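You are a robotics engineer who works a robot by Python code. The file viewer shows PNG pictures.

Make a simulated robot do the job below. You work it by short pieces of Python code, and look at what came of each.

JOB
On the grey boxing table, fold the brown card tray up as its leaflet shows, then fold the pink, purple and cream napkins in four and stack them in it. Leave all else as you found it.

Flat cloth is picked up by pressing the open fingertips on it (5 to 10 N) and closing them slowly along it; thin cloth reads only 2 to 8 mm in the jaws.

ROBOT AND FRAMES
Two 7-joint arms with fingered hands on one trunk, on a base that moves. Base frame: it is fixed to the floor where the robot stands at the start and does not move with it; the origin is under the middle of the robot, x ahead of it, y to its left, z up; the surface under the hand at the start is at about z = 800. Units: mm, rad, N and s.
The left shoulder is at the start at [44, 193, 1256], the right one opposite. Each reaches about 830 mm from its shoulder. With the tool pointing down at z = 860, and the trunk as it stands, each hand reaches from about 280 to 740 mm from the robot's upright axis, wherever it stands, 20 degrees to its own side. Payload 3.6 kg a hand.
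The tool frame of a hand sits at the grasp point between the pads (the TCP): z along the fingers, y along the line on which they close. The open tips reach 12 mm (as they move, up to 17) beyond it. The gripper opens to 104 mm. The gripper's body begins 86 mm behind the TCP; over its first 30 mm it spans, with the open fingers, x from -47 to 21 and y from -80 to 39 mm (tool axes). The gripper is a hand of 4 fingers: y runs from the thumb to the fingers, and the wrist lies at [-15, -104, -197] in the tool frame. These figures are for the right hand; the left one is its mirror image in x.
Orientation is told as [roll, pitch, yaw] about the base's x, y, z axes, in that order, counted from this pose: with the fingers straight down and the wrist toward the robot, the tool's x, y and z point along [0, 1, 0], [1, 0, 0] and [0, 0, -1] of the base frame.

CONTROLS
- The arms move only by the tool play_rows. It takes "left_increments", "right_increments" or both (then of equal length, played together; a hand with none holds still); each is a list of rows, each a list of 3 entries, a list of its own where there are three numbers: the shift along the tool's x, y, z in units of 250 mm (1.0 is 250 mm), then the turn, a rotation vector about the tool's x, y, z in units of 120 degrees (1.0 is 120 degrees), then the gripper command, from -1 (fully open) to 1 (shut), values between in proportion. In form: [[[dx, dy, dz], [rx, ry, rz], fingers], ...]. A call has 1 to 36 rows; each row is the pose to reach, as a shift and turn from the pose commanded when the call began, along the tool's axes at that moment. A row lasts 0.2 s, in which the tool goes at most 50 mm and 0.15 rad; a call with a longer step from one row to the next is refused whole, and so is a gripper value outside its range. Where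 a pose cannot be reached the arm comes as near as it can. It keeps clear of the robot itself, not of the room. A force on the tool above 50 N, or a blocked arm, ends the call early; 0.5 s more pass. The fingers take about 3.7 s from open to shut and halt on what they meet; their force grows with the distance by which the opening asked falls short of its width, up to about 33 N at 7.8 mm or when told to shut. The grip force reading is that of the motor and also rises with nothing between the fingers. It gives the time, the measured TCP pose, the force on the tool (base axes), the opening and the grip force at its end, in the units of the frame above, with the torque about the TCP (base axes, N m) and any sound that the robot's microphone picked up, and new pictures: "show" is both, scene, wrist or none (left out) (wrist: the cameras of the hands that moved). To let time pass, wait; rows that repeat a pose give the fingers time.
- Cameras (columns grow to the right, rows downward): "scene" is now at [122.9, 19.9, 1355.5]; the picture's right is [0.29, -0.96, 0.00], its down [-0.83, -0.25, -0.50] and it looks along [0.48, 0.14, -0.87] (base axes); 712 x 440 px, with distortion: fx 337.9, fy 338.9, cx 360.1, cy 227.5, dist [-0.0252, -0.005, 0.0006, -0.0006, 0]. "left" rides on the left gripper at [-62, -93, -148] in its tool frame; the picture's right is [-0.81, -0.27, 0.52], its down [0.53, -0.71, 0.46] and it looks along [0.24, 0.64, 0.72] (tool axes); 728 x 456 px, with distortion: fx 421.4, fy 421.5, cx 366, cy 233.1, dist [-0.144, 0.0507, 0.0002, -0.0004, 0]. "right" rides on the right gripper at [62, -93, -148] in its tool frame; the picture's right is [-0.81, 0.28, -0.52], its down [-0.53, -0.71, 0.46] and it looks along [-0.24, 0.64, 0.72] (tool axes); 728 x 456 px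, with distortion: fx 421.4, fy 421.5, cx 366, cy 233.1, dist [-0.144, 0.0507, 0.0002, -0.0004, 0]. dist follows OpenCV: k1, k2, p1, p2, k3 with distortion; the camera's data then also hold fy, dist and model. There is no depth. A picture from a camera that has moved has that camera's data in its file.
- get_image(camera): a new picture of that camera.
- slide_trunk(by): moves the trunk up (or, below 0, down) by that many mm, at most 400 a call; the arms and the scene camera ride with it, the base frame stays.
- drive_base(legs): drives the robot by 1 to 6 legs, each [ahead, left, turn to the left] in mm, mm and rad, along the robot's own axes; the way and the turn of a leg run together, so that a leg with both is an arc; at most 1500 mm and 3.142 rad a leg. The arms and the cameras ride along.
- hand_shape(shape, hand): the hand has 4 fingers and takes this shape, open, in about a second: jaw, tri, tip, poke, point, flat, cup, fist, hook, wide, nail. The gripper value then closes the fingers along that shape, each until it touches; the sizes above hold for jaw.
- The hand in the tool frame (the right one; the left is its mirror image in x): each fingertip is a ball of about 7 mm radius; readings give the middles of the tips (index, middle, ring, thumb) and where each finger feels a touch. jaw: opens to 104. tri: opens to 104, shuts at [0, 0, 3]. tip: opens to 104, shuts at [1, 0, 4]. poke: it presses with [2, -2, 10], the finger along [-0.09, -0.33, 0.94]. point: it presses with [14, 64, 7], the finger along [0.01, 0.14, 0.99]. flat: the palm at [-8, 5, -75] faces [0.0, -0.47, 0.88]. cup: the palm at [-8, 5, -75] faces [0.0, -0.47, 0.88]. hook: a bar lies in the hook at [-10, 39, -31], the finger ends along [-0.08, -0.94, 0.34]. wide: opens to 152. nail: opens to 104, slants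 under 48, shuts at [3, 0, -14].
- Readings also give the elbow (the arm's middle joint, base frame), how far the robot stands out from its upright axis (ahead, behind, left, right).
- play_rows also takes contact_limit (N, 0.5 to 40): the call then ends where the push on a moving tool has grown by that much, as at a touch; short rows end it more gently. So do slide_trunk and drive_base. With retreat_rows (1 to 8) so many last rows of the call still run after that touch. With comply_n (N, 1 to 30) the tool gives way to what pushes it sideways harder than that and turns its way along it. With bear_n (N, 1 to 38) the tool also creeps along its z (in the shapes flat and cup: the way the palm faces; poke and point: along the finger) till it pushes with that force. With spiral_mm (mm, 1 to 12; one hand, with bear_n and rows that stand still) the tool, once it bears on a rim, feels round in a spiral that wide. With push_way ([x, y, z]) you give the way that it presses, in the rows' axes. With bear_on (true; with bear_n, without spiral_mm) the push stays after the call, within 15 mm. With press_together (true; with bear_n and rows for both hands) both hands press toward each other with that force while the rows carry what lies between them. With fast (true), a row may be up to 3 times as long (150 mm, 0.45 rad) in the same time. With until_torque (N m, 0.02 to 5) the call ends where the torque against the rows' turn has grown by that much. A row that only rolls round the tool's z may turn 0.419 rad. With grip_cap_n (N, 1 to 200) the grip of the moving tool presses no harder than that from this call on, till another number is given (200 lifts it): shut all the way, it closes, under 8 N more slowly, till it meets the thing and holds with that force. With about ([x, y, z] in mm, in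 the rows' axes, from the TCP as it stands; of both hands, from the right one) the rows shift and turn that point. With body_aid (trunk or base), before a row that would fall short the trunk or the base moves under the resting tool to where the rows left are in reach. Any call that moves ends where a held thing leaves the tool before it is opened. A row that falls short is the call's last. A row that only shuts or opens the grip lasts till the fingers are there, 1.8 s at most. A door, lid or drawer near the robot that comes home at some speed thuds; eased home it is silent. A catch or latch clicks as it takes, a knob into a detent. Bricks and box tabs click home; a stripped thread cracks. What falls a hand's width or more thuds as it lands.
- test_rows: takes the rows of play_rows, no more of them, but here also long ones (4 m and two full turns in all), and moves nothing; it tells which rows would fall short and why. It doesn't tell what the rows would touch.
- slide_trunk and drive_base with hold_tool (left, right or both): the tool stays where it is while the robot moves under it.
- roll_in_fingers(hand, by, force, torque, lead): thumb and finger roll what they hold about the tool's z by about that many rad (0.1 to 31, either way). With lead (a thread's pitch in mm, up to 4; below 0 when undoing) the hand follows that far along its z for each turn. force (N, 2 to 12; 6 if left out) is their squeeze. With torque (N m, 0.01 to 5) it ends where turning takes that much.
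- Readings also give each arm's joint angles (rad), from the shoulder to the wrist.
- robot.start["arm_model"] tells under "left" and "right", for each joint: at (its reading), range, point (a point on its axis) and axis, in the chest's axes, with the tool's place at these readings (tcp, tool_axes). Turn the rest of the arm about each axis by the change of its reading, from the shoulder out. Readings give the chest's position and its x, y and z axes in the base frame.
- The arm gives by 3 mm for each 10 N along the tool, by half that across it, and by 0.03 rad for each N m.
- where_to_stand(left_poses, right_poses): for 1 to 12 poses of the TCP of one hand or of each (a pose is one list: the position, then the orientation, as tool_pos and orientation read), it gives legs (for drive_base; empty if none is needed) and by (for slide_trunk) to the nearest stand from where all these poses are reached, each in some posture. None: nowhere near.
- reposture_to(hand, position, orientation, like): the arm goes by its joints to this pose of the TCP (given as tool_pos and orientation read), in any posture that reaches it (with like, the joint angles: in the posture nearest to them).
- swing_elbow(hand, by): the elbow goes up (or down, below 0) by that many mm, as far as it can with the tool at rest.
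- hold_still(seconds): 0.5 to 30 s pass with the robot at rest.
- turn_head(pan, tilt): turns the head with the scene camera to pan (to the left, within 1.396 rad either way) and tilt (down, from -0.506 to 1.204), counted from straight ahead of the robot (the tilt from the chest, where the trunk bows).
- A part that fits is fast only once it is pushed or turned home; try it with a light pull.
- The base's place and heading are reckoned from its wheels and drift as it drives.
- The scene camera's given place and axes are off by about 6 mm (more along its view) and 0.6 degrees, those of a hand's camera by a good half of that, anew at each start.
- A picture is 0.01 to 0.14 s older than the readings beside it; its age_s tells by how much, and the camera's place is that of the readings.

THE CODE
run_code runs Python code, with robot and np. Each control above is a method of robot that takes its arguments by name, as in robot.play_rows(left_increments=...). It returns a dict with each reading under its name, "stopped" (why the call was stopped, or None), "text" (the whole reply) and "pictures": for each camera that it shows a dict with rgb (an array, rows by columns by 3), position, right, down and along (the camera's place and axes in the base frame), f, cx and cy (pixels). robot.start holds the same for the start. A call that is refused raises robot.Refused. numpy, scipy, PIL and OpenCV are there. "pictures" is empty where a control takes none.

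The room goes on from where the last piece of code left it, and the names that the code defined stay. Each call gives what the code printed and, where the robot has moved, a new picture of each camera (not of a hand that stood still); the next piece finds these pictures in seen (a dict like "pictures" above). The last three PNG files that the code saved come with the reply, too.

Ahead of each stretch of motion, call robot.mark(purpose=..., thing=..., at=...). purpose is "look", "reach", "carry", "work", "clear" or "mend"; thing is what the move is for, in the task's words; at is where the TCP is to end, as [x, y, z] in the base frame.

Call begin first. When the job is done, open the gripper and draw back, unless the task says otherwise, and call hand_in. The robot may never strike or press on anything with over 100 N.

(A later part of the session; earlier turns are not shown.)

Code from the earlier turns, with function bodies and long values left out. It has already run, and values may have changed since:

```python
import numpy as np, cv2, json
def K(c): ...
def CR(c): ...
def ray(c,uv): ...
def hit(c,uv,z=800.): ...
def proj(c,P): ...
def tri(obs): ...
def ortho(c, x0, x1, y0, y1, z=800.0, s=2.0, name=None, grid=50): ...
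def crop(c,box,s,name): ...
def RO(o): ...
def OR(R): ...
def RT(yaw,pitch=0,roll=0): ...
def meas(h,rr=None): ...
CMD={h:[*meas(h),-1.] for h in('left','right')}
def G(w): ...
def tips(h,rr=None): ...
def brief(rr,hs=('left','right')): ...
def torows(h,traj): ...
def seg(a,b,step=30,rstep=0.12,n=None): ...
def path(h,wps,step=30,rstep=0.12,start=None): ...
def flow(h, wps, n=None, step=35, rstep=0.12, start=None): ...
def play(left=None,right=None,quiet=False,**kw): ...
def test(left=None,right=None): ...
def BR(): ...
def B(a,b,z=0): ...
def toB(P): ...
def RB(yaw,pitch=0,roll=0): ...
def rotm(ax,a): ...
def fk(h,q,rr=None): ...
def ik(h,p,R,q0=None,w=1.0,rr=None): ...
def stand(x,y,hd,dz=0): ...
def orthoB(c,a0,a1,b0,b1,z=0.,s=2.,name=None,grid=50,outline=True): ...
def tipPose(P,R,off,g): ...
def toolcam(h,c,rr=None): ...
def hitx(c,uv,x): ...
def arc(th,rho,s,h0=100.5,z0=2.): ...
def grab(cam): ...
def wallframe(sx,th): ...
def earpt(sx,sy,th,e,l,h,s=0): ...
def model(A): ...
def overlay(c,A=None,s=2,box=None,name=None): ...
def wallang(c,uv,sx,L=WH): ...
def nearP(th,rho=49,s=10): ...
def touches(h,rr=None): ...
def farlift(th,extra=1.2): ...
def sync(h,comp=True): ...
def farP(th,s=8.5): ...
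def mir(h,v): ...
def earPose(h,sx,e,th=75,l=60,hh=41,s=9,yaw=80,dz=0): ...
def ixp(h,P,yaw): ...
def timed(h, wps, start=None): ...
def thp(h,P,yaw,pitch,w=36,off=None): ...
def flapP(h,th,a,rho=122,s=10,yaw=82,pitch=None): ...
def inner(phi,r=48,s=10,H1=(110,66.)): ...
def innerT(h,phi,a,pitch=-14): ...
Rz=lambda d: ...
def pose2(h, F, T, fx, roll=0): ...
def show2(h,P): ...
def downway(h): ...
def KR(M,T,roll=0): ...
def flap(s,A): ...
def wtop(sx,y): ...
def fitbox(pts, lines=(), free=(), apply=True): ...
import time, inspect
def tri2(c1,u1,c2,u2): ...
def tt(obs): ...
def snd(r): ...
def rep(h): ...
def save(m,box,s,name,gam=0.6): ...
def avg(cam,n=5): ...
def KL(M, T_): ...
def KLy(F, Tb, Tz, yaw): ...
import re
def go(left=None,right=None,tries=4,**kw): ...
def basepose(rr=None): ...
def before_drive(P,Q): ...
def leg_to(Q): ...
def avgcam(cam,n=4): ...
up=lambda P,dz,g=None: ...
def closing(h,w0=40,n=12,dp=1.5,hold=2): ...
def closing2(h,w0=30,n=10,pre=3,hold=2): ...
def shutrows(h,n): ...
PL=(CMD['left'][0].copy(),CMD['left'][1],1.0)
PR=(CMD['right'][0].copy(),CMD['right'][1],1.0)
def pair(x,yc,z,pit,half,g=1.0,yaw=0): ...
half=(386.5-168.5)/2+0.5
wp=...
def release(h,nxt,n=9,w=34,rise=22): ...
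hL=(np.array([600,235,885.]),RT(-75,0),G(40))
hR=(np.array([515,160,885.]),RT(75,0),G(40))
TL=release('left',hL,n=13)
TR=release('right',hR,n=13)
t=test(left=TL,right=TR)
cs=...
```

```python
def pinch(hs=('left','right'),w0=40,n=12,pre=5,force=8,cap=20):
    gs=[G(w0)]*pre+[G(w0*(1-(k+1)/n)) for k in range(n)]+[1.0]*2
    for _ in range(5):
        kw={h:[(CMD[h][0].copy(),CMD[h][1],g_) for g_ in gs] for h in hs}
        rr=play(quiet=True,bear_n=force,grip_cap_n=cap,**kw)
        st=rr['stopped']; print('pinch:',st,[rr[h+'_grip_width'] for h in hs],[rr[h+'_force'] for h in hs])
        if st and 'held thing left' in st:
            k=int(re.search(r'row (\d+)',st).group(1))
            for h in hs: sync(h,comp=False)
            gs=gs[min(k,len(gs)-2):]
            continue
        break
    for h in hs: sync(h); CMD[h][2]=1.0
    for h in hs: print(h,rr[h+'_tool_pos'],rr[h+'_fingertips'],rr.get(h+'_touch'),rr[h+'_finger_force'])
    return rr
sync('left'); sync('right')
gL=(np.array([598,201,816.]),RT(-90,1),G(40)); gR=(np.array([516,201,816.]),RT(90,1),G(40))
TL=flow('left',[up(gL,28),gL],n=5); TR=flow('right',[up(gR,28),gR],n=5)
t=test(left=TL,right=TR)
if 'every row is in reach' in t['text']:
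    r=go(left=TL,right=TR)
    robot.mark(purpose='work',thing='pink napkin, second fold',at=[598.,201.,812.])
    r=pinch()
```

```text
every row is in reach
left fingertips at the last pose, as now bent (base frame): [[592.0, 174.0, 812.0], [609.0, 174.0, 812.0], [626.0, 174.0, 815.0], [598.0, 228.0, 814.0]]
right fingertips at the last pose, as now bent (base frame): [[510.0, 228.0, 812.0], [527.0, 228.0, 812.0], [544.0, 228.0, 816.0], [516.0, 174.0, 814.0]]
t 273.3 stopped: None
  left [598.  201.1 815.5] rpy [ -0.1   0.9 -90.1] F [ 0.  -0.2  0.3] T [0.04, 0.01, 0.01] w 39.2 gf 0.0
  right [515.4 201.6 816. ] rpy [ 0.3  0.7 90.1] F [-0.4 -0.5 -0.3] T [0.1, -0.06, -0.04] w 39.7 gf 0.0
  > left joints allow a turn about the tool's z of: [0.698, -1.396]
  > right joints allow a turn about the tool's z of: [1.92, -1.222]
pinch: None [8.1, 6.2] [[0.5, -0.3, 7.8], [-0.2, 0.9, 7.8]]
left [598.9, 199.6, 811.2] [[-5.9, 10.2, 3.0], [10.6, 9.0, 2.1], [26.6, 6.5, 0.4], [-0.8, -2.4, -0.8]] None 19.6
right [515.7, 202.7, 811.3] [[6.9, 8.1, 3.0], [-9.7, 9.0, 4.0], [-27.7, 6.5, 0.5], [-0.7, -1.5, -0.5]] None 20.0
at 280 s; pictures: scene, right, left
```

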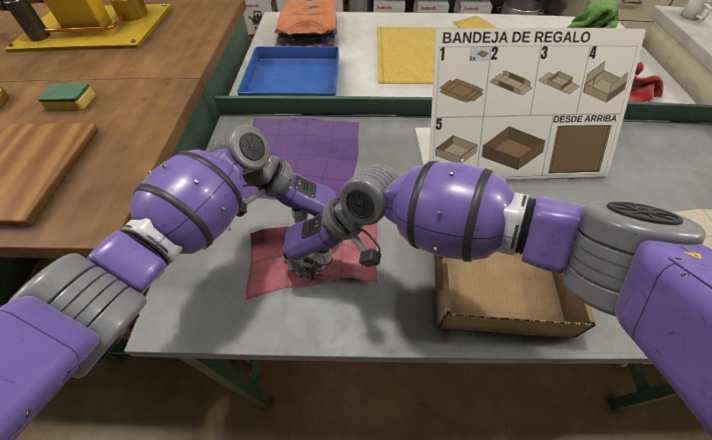

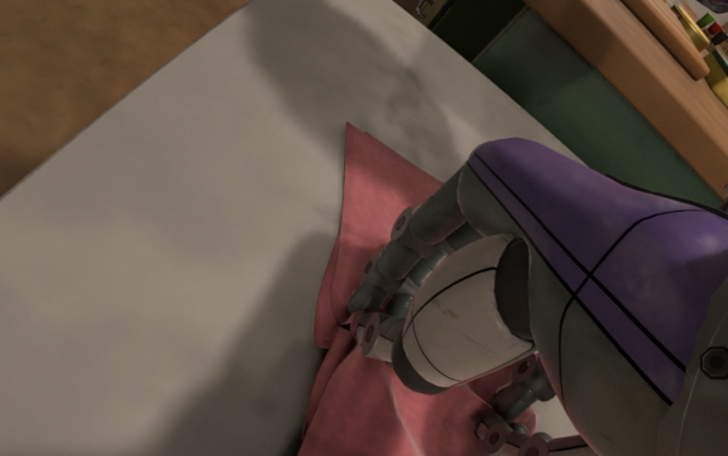

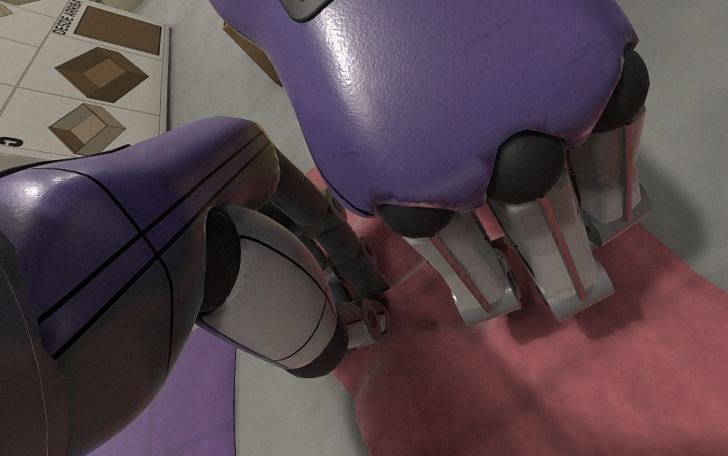

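```python
PL=(CMD['left'][0].copy(),CMD['left'][1],1.0); PR=(CMD['right'][0].copy(),CMD['right'][1],1.0)
ds=(5,12,24,40,60)
r=play(left=[up(PL,d) for d in ds],right=[up(PR,d) for d in ds])
cs=avgcam('scene'); crop(cs,(220,180,420,330),5,'a.png')
save(avg('right'),(240,100,540,456),3,'b.png')
```

```text
t 281.6 stopped: None
  left [597.7 200.7 866.9] rpy [  0.   1. -90.] F [-1.2 -0.2  0.3] T [0.03, -0.01, 0.03] w 5.1 gf 19.6
  right [515.5 200.6 867.4] rpy [ 0.   1.  90.1] F [ 1.   0.  -0.7] T [0.04, 0.0, -0.01] w 6.5 gf 20.0
  > left joints allow a turn about the tool's z of: [1.047, -1.396]
  > right joints allow a turn about the tool's z of: [1.92, -1.222]
at 282 s; pictures: scene, right, left, a.png, b.png
```

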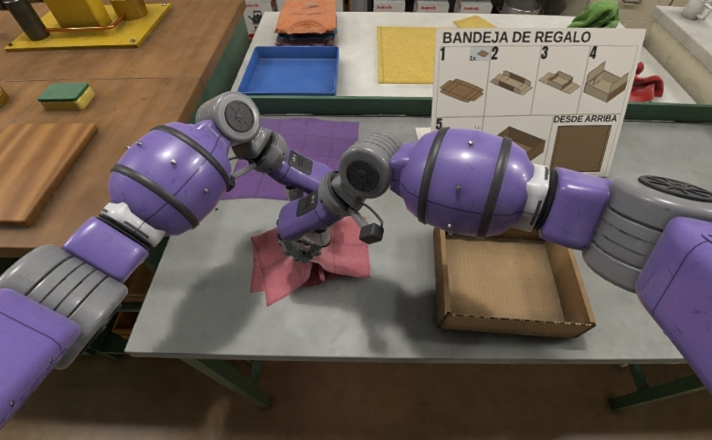

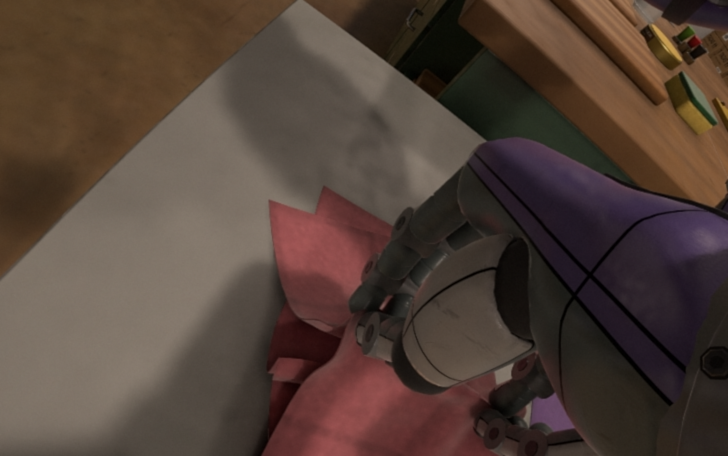

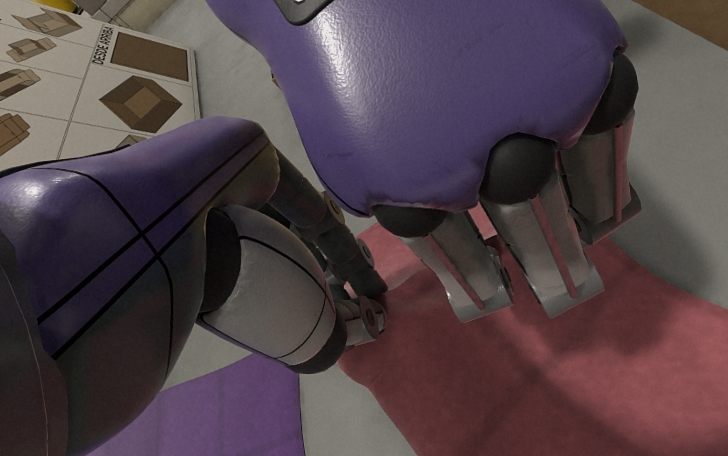

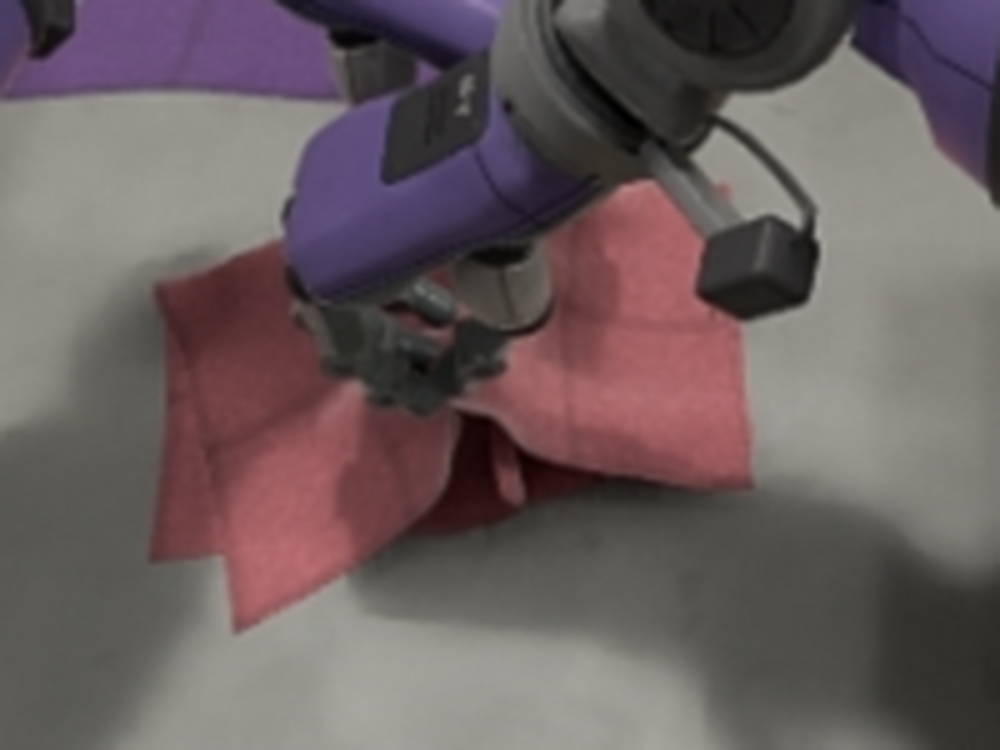

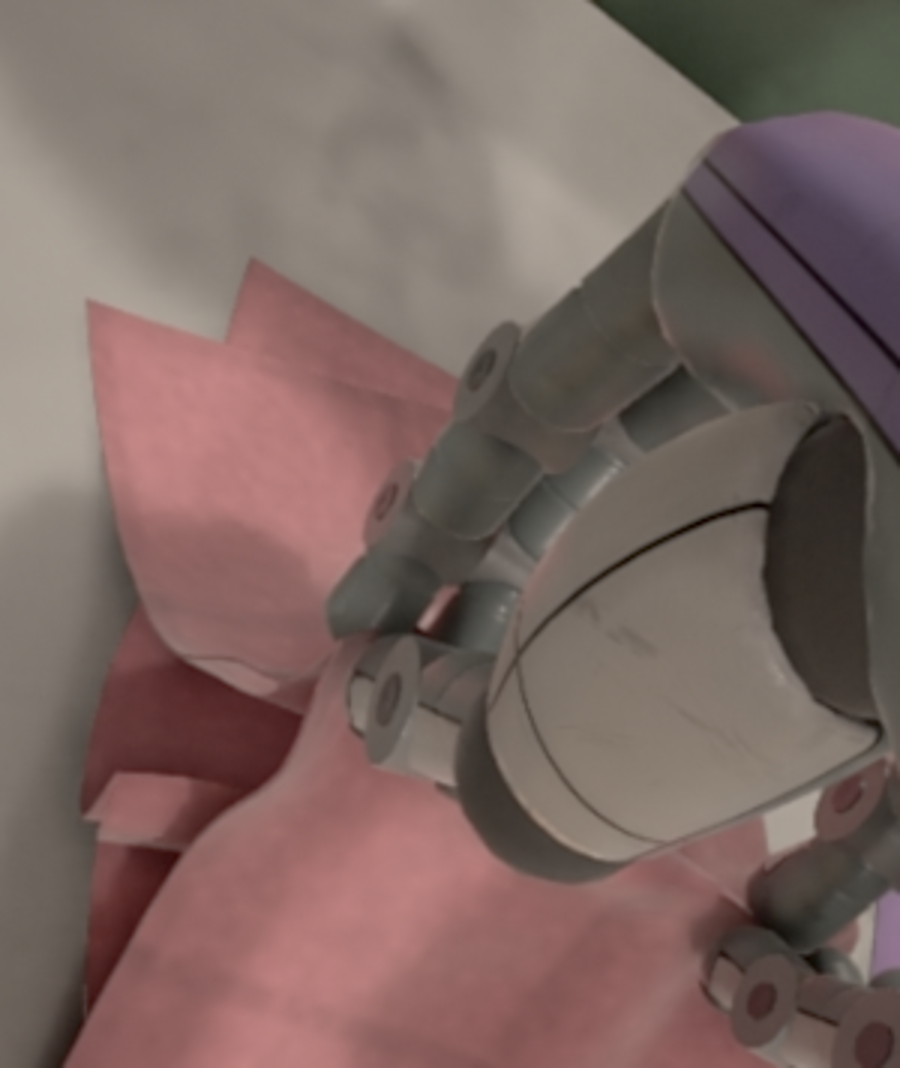

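```python
robot.mark(purpose='mend',thing='pink napkin',at=[598.,201.,812.])
ds=(45,30,18,10,6)
r=play(left=[up(PL,d) for d in ds],right=[up(PR,d) for d in ds],quiet=True)
gs=[1.0]*2+[G(w) for w in np.linspace(6,78,16)]+[G(78)]
r=play(left=[(CMD['left'][0].copy(),CMD['left'][1],g_) for g_ in gs],right=[(CMD['right'][0].copy(),CMD['right'][1],g_) for g_ in gs],bear_n=5)
sync('left'); sync('right')
print(tips('left'),tips('right'))
cs=avgcam('scene'); crop(cs,(220,180,420,330),5,'a.png')
```

```text
t 291.7 stopped: None
  left [598.1 200.8 813.1] rpy [  0.2   0.5 -90.1] F [-1.1  1.8  6.1] T [-0.23, -0.04, -0.02] w 78.3 gf 0.1
  right [515.7 200.9 812. ] rpy [-0.1  0.6 90.1] F [ 0.  -1.6  5.1] T [0.25, -0.04, -0.02] w 78.6 gf 0.0
  > left_mean force: [-0.33, 0.61, 4.01]
  > right_mean force: [0.15, -0.13, 3.71]
  > left joints allow a turn about the tool's z of: [0.698, -1.396]
  > right joints allow a turn about the tool's z of: [1.92, -1.047]
[[592.6 154.9 808.9]
 [609.  154.  809.1]
 [626.2 155.1 812.2]
 [598.  247.8 810.3]] [[509.3 246.7 807.4]
 [527.1 248.6 809.1]
 [543.7 246.7 811.6]
 [515.5 152.1 809. ]]
at 292 s; pictures: scene, right, left, a.png
```

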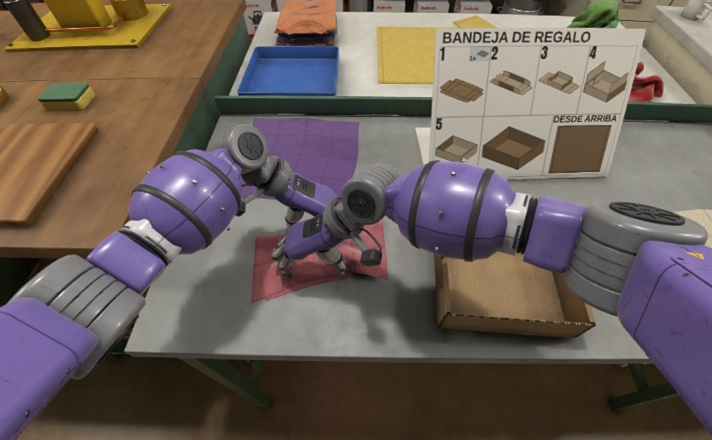

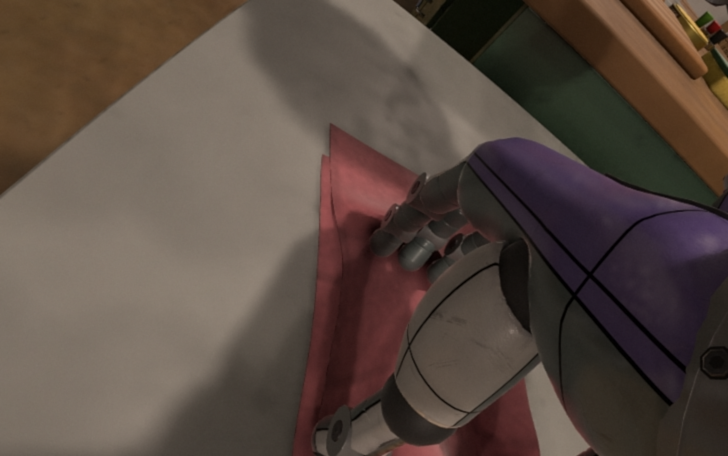

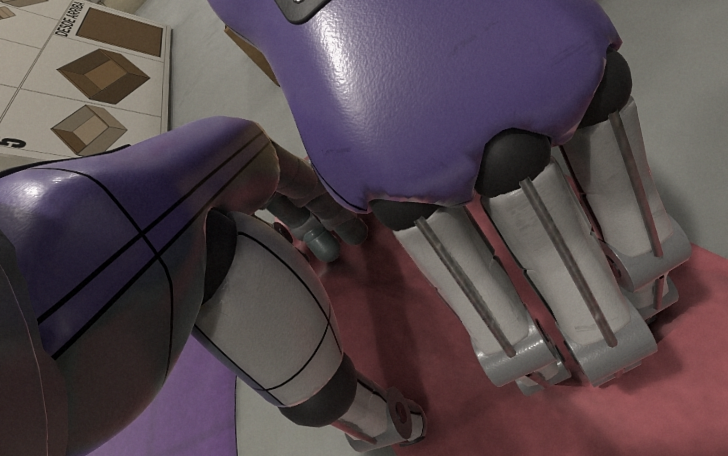

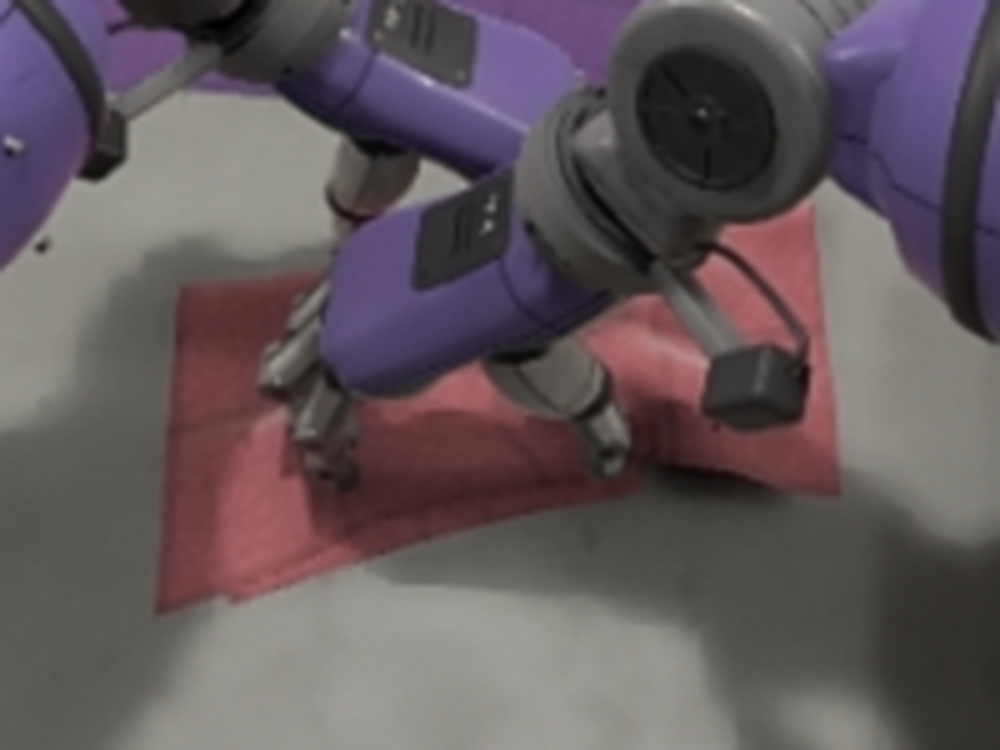

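```python
cl=avgcam('left'); cr=avgcam('right')
def bright(c,gam=0.6):
    c=dict(c); c['rgb']=((c['rgb']/255.)**gam*255).astype(np.uint8); return c
ortho(bright(cs,0.8),440,680,30,370,802,3,'a.png',grid=20)
ortho(bright(cr),440,680,30,370,802,3,'b.png',grid=20)
save(cr['rgb'].astype(float),(270,100,470,456),3,'c.png')
```

```text
at 292 s; pictures: a.png, b.png, c.png
```

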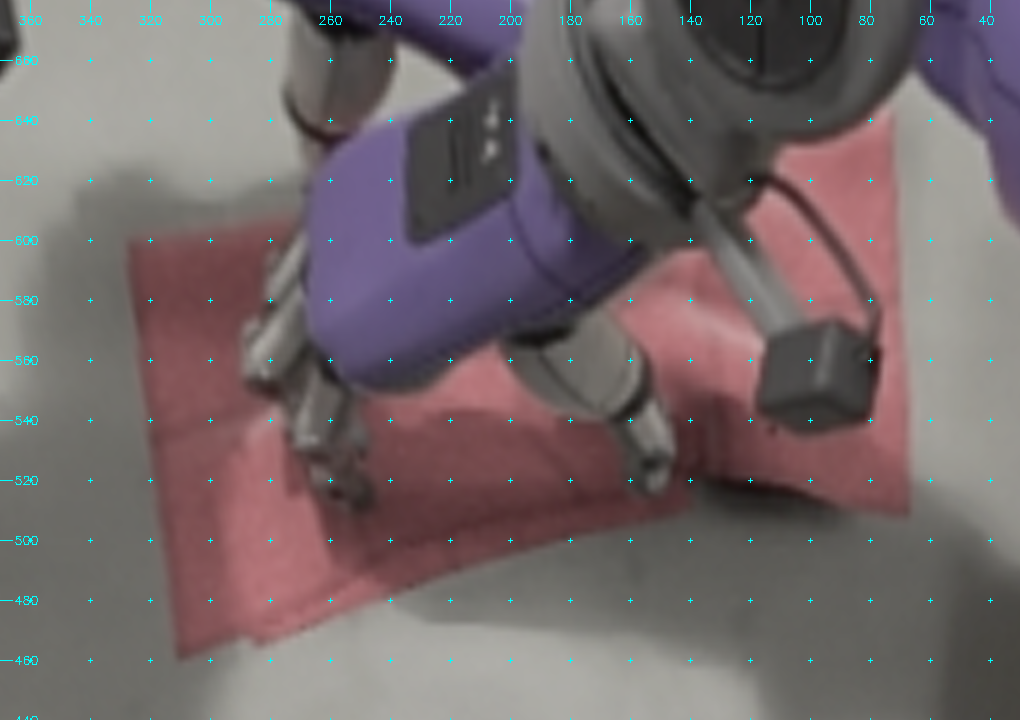

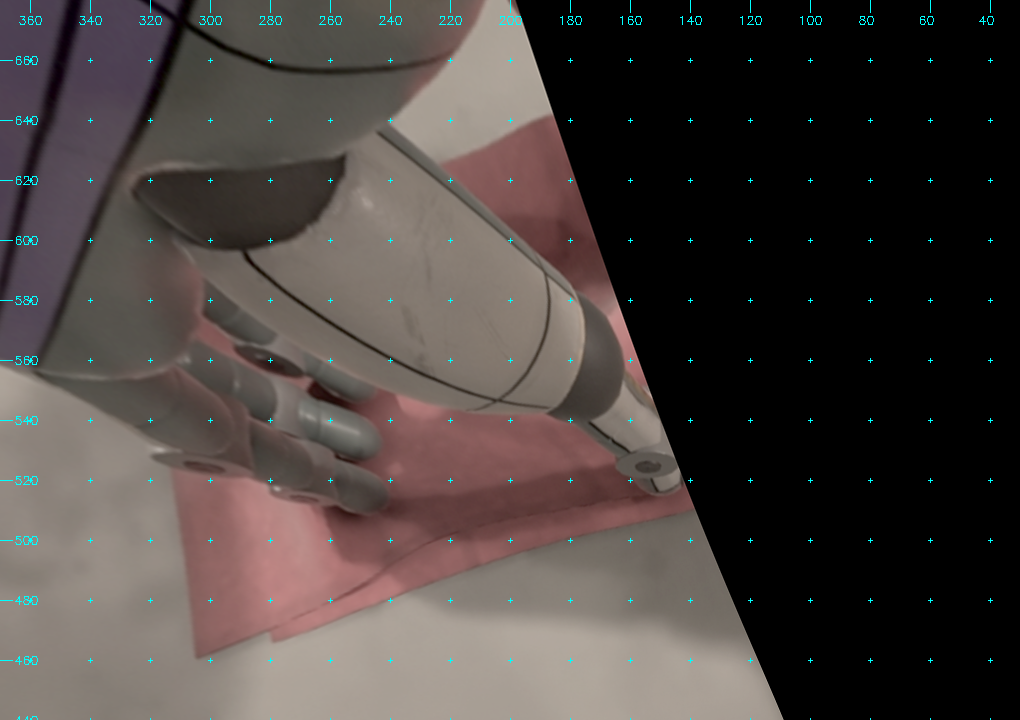

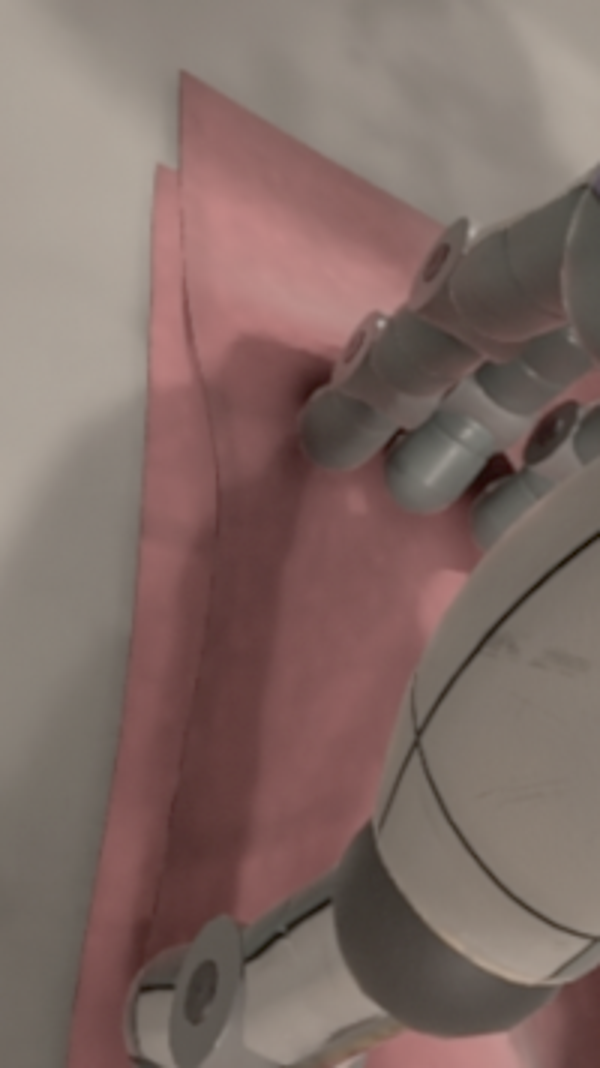

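```python
t0=time.time()
r=pinch(w0=78,n=20,pre=2)
cr=avgcam('right'); save(cr['rgb'].astype(float),(270,220,560,456),3,'a.png')
PL=(CMD['left'][0].copy(),CMD['left'][1],1.0); PR=(CMD['right'][0].copy(),CMD['right'][1],1.0)
ds=(5,12,24,38,50)
r=play(left=[up(PL,d) for d in ds],right=[up(PR,d) for d in ds])
print(time.time()-t0)
cs=avgcam('scene'); crop(cs,(220,180,420,330),5,'b.png')
save(avg('right'),(240,160,560,456),3,'c.png')
```

```text
pinch: None [9.5, 8.1] [[0.1, -0.3, 8.0], [-0.3, -0.3, 7.0]]
left [598.6, 200.0, 811.5] [[-5.5, 10.1, 2.7], [10.6, 11.2, 3.9], [27.2, 7.1, -0.7], [-1.9, -4.5, 0.7]] None 20.5
right [515.1, 201.9, 811.0] [[4.8, 8.4, 3.3], [-11.2, 9.6, 2.6], [-28.2, 6.2, 0.0], [-0.3, -5.0, 0.7]] None 19.9
t 306.8 stopped: None
  left [598.5 201.1 858.1] rpy [  0.1   1.  -90. ] F [ 0.   0.1 -0.1] T [-0.01, 0.02, 0.01] w 6.5 gf 20.3
  right [515.8 200.4 857.3] rpy [ 0.1  1.  90.1] F [-0.2  0.2  0. ] T [-0.03, -0.04, -0.02] w 8.1 gf 20.2
  > left joints allow a turn about the tool's z of: [1.047, -1.396]
  > right joints allow a turn about the tool's z of: [1.92, -1.222]
151.19809198379517
at 307 s; pictures: scene, right, left, a.png, b.png, c.png
```

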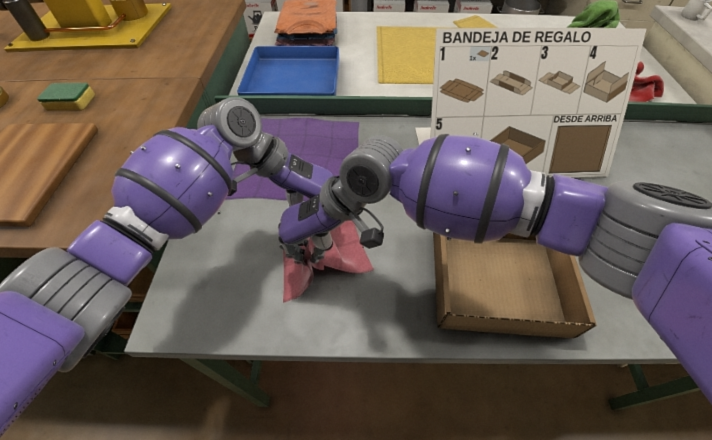

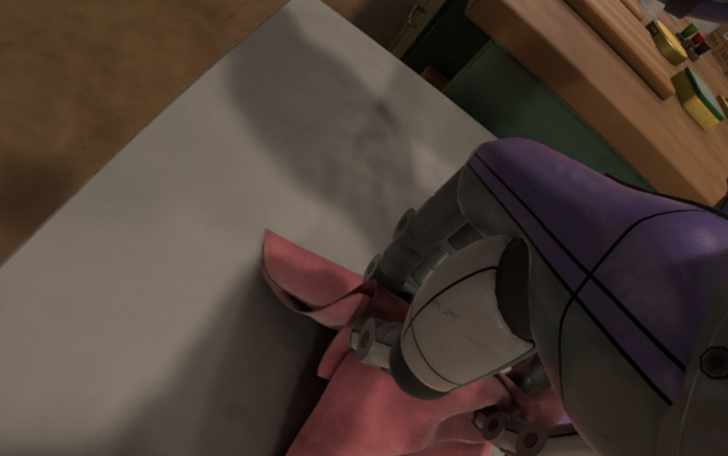

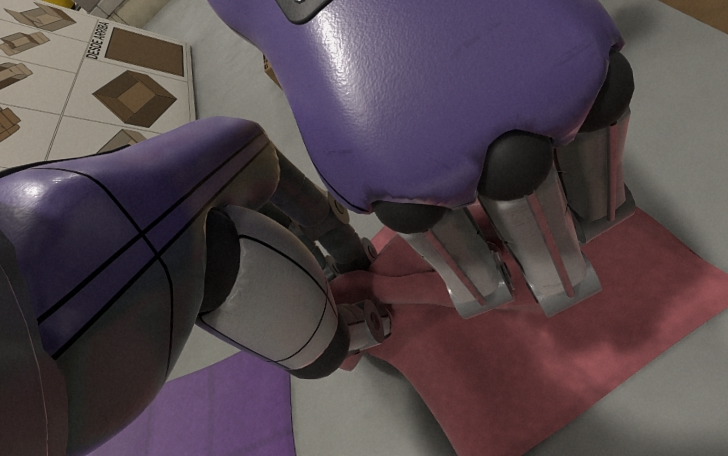

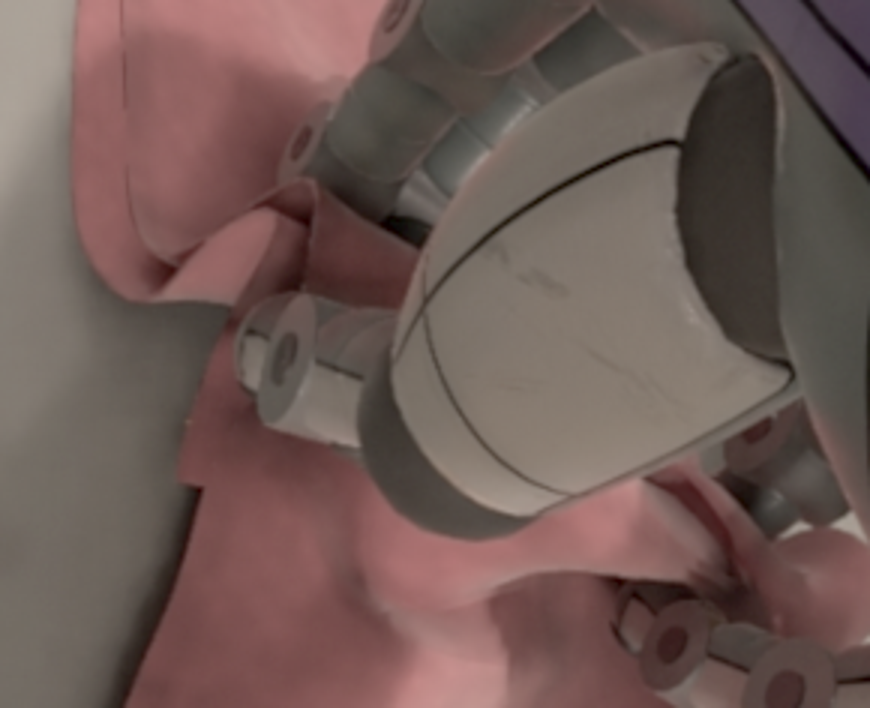

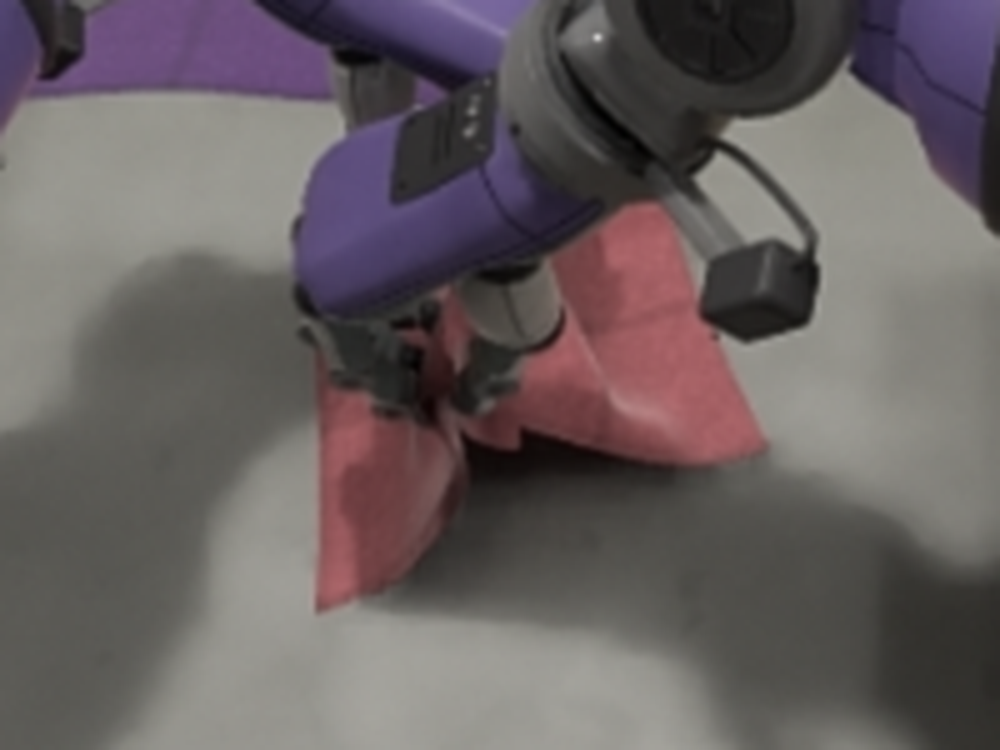

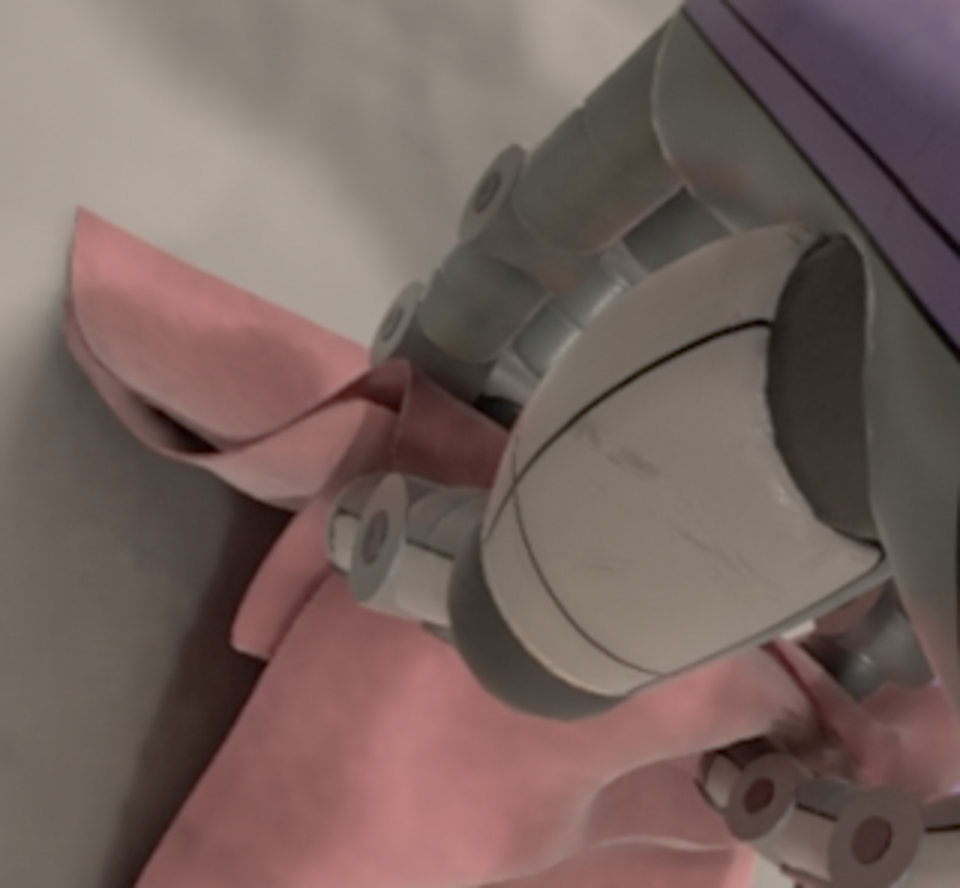

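```python
ds=(36,22,12,6)
r=play(left=[up(PL,d) for d in ds],right=[up(PR,d) for d in ds],quiet=True)
gs=[1.0]+[G(w) for w in np.linspace(8,84,14)]
r=play(left=[(CMD['left'][0].copy(),CMD['left'][1],g_) for g_ in gs],right=[(CMD['right'][0].copy(),CMD['right'][1],g_) for g_ in gs],bear_n=5,quiet=True)
sync('left'); sync('right')
hL=(np.array([500,300,905.]),RT(-5,0),G(40)); hR=(np.array([520,85,905.]),RT(10,0),G(40))
TL=flow('left',[up(tuple(CMD['left']),45),(np.array([575,265,900.]),RT(-55,0),G(55)),hL],n=15)
TR=flow('right',[up(tuple(CMD['right']),45),(np.array([515,130,900.]),RT(55,0),G(55)),hR],n=15)
t=test(left=TL,right=TR)
if 'every row is in reach' in t['text']:
    robot.mark(purpose='mend',thing='pink napkin',at=[480.,295.,812.])
    r=go(left=TL,right=TR)
    cs=avgcam('scene'); cl=avgcam('left'); cr=avgcam('right')
    ortho(bright(cl),420,680,30,370,802,2.5,'a.png',grid=20)
    ortho(bright(cr),420,680,30,370,802,2.5,'b.png',grid=20)
    ortho(bright(cs,.8),420,680,30,370,802,2.5,'c.png',grid=20)
```

```text
every row is in reach
left fingertips at the last pose, as now bent (base frame): [[547.0, 290.0, 901.0], [551.0, 307.0, 901.0], [551.0, 324.0, 905.0], [450.0, 304.0, 902.0]]
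right fingertips at the last pose, as now bent (base frame): [[567.0, 99.0, 900.0], [574.0, 83.0, 900.0], [573.0, 65.0, 903.0], [470.0, 77.0, 901.0]]
t 318.7 stopped: None
  left [499.7 299.8 904.8] rpy [-0.3  0.2 -4.8] F [0.1 0.  0.1] T [0.0, 0.02, 0.01] w 41.0 gf 0.1
  right [519.5  84.6 904.3] rpy [-0.1  0.1  9.7] F [-0.1 -0.3 -0.4] T [0.05, -0.04, 0.01] w 40.8 gf 0.0
  > left joints allow a turn about the tool's z of: [4.014, -1.396]
  > right joints allow a turn about the tool's z of: [0.698, -4.014]
at 319 s; pictures: scene, right, left, a.png, b.png, c.png
```

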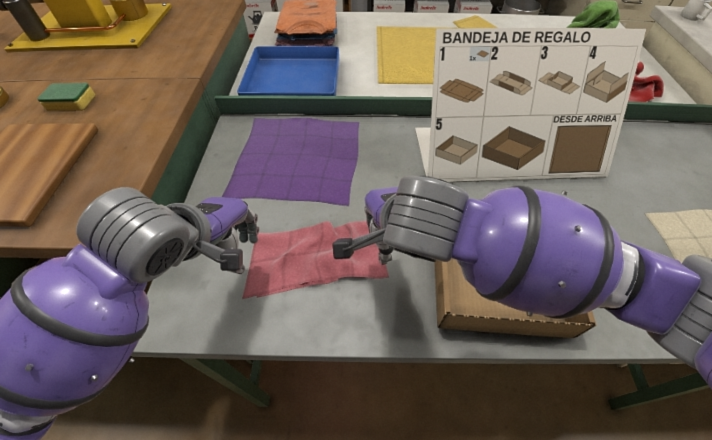

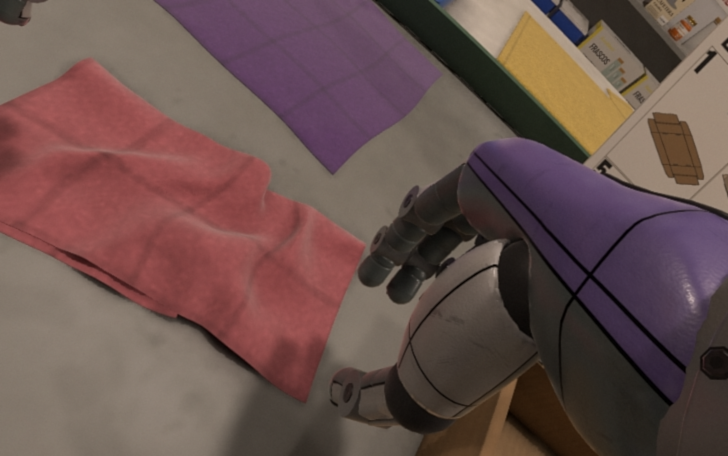

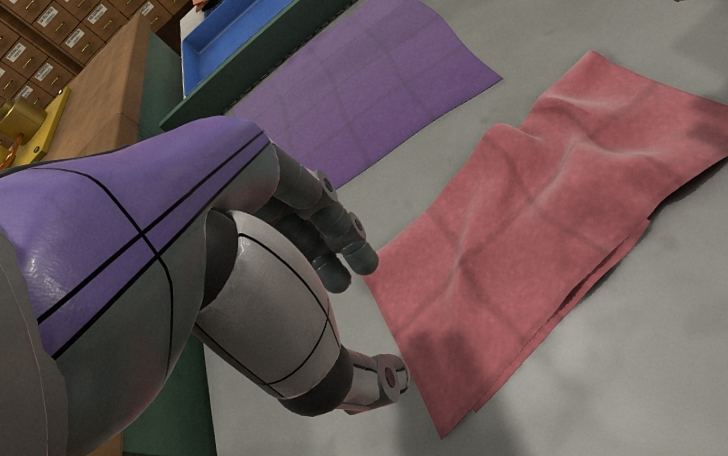

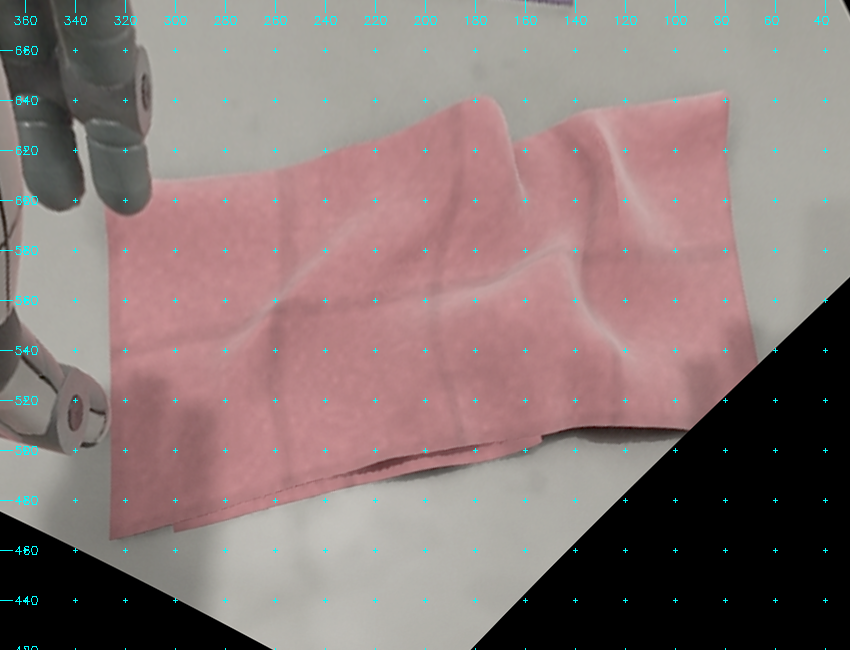

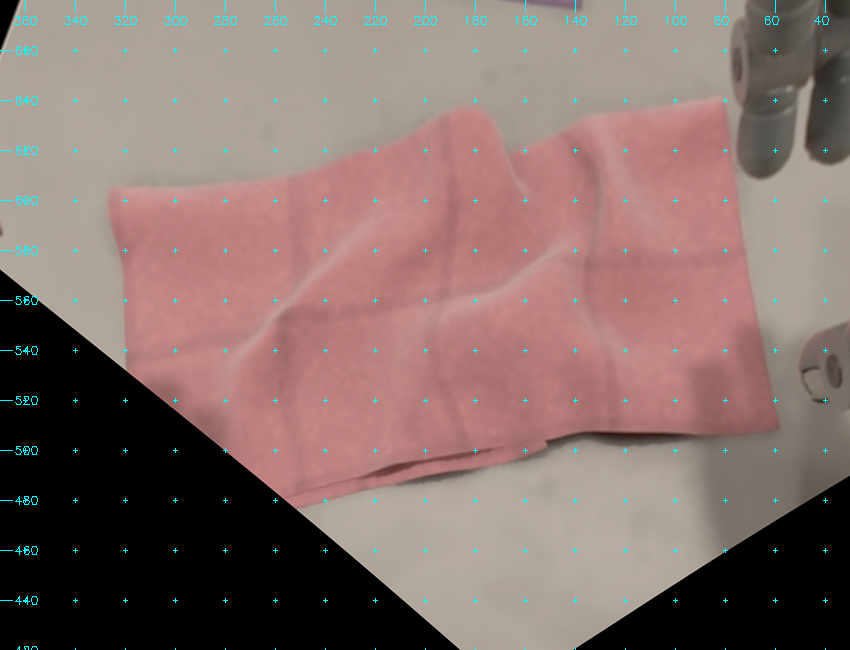

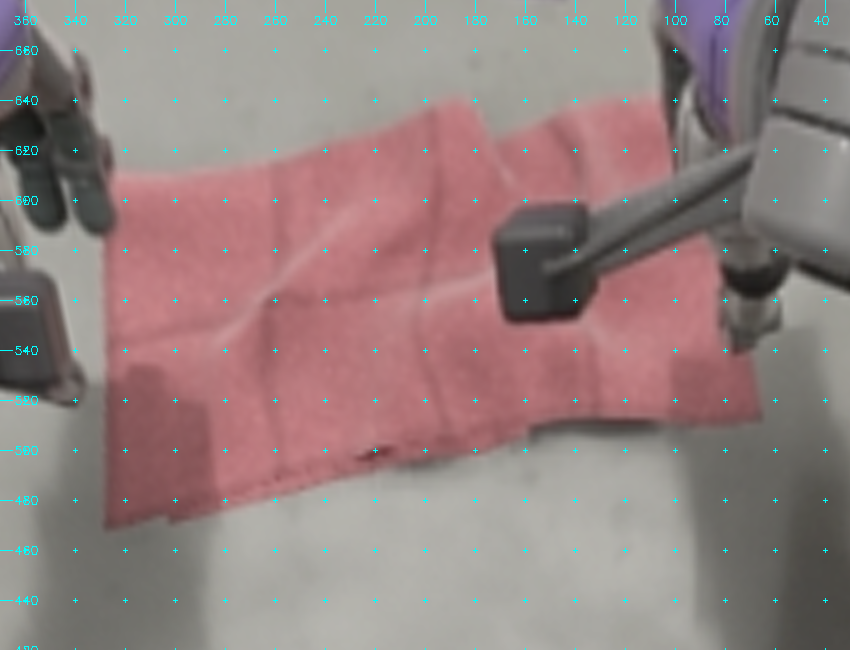

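```python
gL=(np.array([499,311,816.]),RT(0,1),G(36)); gR=(np.array([539,79,816.]),RT(5,1),G(36))
def pair2(x,yc,z,pit,half,g=1.0,yaw=0,spl=0):
    d=Rz(yaw)@np.array([0,half,0.]); c=np.array([x,yc,z],float)
    return (c+d,RT(yaw-spl,pit),g),(c-d,RT(yaw+spl,pit),g)
wp=[pair2(540,195,930,-5,121),pair2(530,195,1075,-15,125),pair2(470,195,1075,-15,125),pair2(490,195,1040,-10,125),pair2(660,195,930,0,125),pair2(600,195,870,-10,125),pair2(545,195,818,0,125)]
print(test(left=[gL]+[w[0] for w in wp],right=[gR]+[w[1] for w in wp])['text'][:0])
```

```text
left hand would fall short: row 4, 5 (row 4: joint 4 at its end (1 is at the shoulder); short by 54.0 mm and 0.0 rad; another posture of the arm reaches the last pose; with body_aid the robot looks for a place from which the rows are in reach)
right hand would fall short: row 4 (row 4: joint 4, 6 at its end (1 is at the shoulder); short by 17.0 mm and 0.0 rad; another posture of the arm reaches the last pose; with body_aid the robot looks for a place from which the rows are in reach)
left fingertips at the last pose, as now bent (base frame): [[571.0, 314.0, 814.0], [571.0, 330.0, 814.0], [572.0, 347.0, 818.0], [516.0, 320.0, 815.0]]
right fingertips at the last pose, as now bent (base frame): [[571.0, 75.0, 813.0], [571.0, 58.0, 813.0], [572.0, 41.0, 816.0], [516.0, 69.0, 814.0]]
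at 319 s; pictures: scene
```

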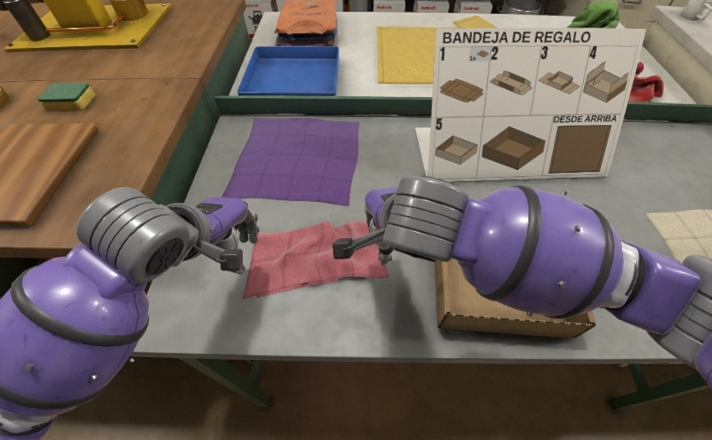

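```python
for x_,z_,pit in [(480,1068,0),(480,1068,10),(490,1068,-5),(470,1068,5)]:
    wp=[pair2(540,195,930,0,121),pair2(530,195,z_,pit,125),pair2(x_,195,z_,pit,125),pair2(x_+20,195,1040,pit,125),pair2(660,195,930,0,125),pair2(600,195,870,-10,125),pair2(545,195,818,0,125)]
    print(x_,z_,pit); test(left=[gL]+[w[0] for w in wp],right=[gR]+[w[1] for w in wp])
```

```text
480 1068 0
every row is in reach
left fingertips at the last pose, as now bent (base frame): [[571.0, 314.0, 814.0], [571.0, 330.0, 814.0], [572.0, 347.0, 818.0], [516.0, 320.0, 815.0]]
right fingertips at the last pose, as now bent (base frame): [[571.0, 75.0, 813.0], [571.0, 58.0, 813.0], [572.0, 41.0, 816.0], [516.0, 69.0, 814.0]]
480 1068 10
every row is in reach
left fingertips at the last pose, as now bent (base frame): [[571.0, 314.0, 814.0], [571.0, 330.0, 814.0], [572.0, 347.0, 818.0], [516.0, 320.0, 815.0]]
right fingertips at the last pose, as now bent (base frame): [[571.0, 75.0, 813.0], [571.0, 58.0, 813.0], [572.0, 41.0, 816.0], [516.0, 69.0, 814.0]]
490 1068 -5
left hand would fall short: row 4 (row 4: joint 4 at its end (1 is at the shoulder); short by 4.0 mm and 0.0 rad; another posture of the arm reaches the last pose; with body_aid the robot looks for a place from which the rows are in reach)
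left fingertips at the last pose, as now bent (base frame): [[571.0, 314.0, 814.0], [571.0, 330.0, 814.0], [572.0, 347.0, 818.0], [516.0, 320.0, 815.0]]
right fingertips at the last pose, as now bent (base frame): [[571.0, 75.0, 813.0], [571.0, 58.0, 813.0], [572.0, 41.0, 816.0], [516.0, 69.0, 814.0]]
470 1068 5
every row is in reach
left fingertips at the last pose, as now bent (base frame): [[571.0, 314.0, 814.0], [571.0, 330.0, 814.0], [572.0, 347.0, 818.0], [516.0, 320.0, 815.0]]
right fingertips at the last pose, as now bent (base frame): [[571.0, 75.0, 813.0], [571.0, 58.0, 813.0], [572.0, 41.0, 816.0], [516.0, 69.0, 814.0]]
at 319 s; pictures: scene
```

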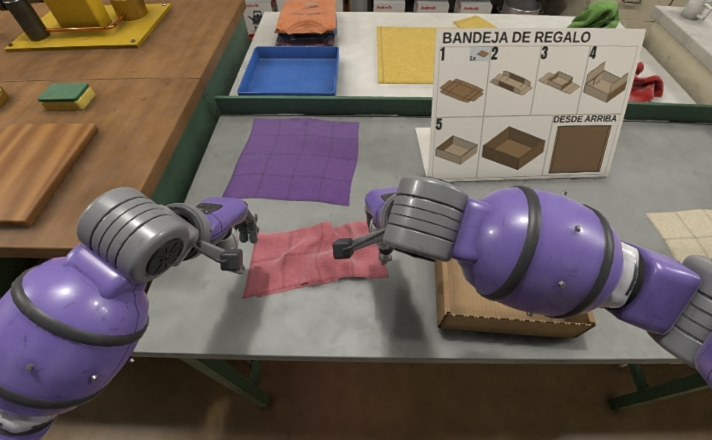

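```python
TL=flow('left',[up(gL,30),gL],n=5); TR=flow('right',[up(gR,30),gR],n=5)
r=play(left=TL,right=TR,quiet=True)
r=pinch(w0=36,n=11,pre=4)
PL=(CMD['left'][0].copy(),CMD['left'][1],1.0); PR=(CMD['right'][0].copy(),CMD['right'][1],1.0)
w1=pair2(535,195,905,2,119)
TL=[up(PL,5),up(PL,14)]+flow('left',[up(PL,35),w1[0]],n=5,start=up(PL,14)); TR=[up(PR,5),up(PR,14)]+flow('right',[up(PR,35),w1[1]],n=5,start=up(PR,14))
r=play(left=TL,right=TR)
```

```text
pinch: stopped in row 7 (left hand): the held thing left the tool; the commanded pose is now the measured one [26.5, 15.1] [[-1.1, 0.3, 5.1], [-0.3, 0.0, 1.6]]
pinch: stopped in row 1 (left hand): the held thing left the tool; the commanded pose is now the measured one [22.4, 23.5] [[-0.9, 0.5, 4.7], [-0.6, -0.3, 1.4]]
pinch: None [3.5, 6.8] [[-0.2, 1.5, 9.5], [0.9, -1.1, 7.8]]
left [501.7, 311.2, 812.1] [[-7.2, 9.8, 2.1], [11.0, 5.2, 2.7], [26.4, 3.7, 0.0], [-1.5, -4.0, 1.5]] None 20.1
right [541.0, 79.2, 810.6] [[8.4, 8.3, 3.1], [-11.0, 9.2, 3.0], [-27.7, 5.9, 0.7], [-1.0, -4.2, -0.4]] None 19.6
t 329.6 stopped: None
  left [534.3 313.2 903.7] rpy [ 0.   2.3 -0.1] F [ 0.3 -0.1  0.1] T [0.0, 0.04, 0.0] w 3.5 gf 20.0
  right [534.6  75.8 903.6] rpy [0.  1.9 0. ] F [-0.2  0.3 -0.7] T [-0.01, -0.08, -0.02] w 3.2 gf 20.3
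  > left joints allow a turn about the tool's z of: [3.84, -1.396]
  > right joints allow a turn about the tool's z of: [1.745, -4.014]
at 330 s; pictures: scene, right, left
```

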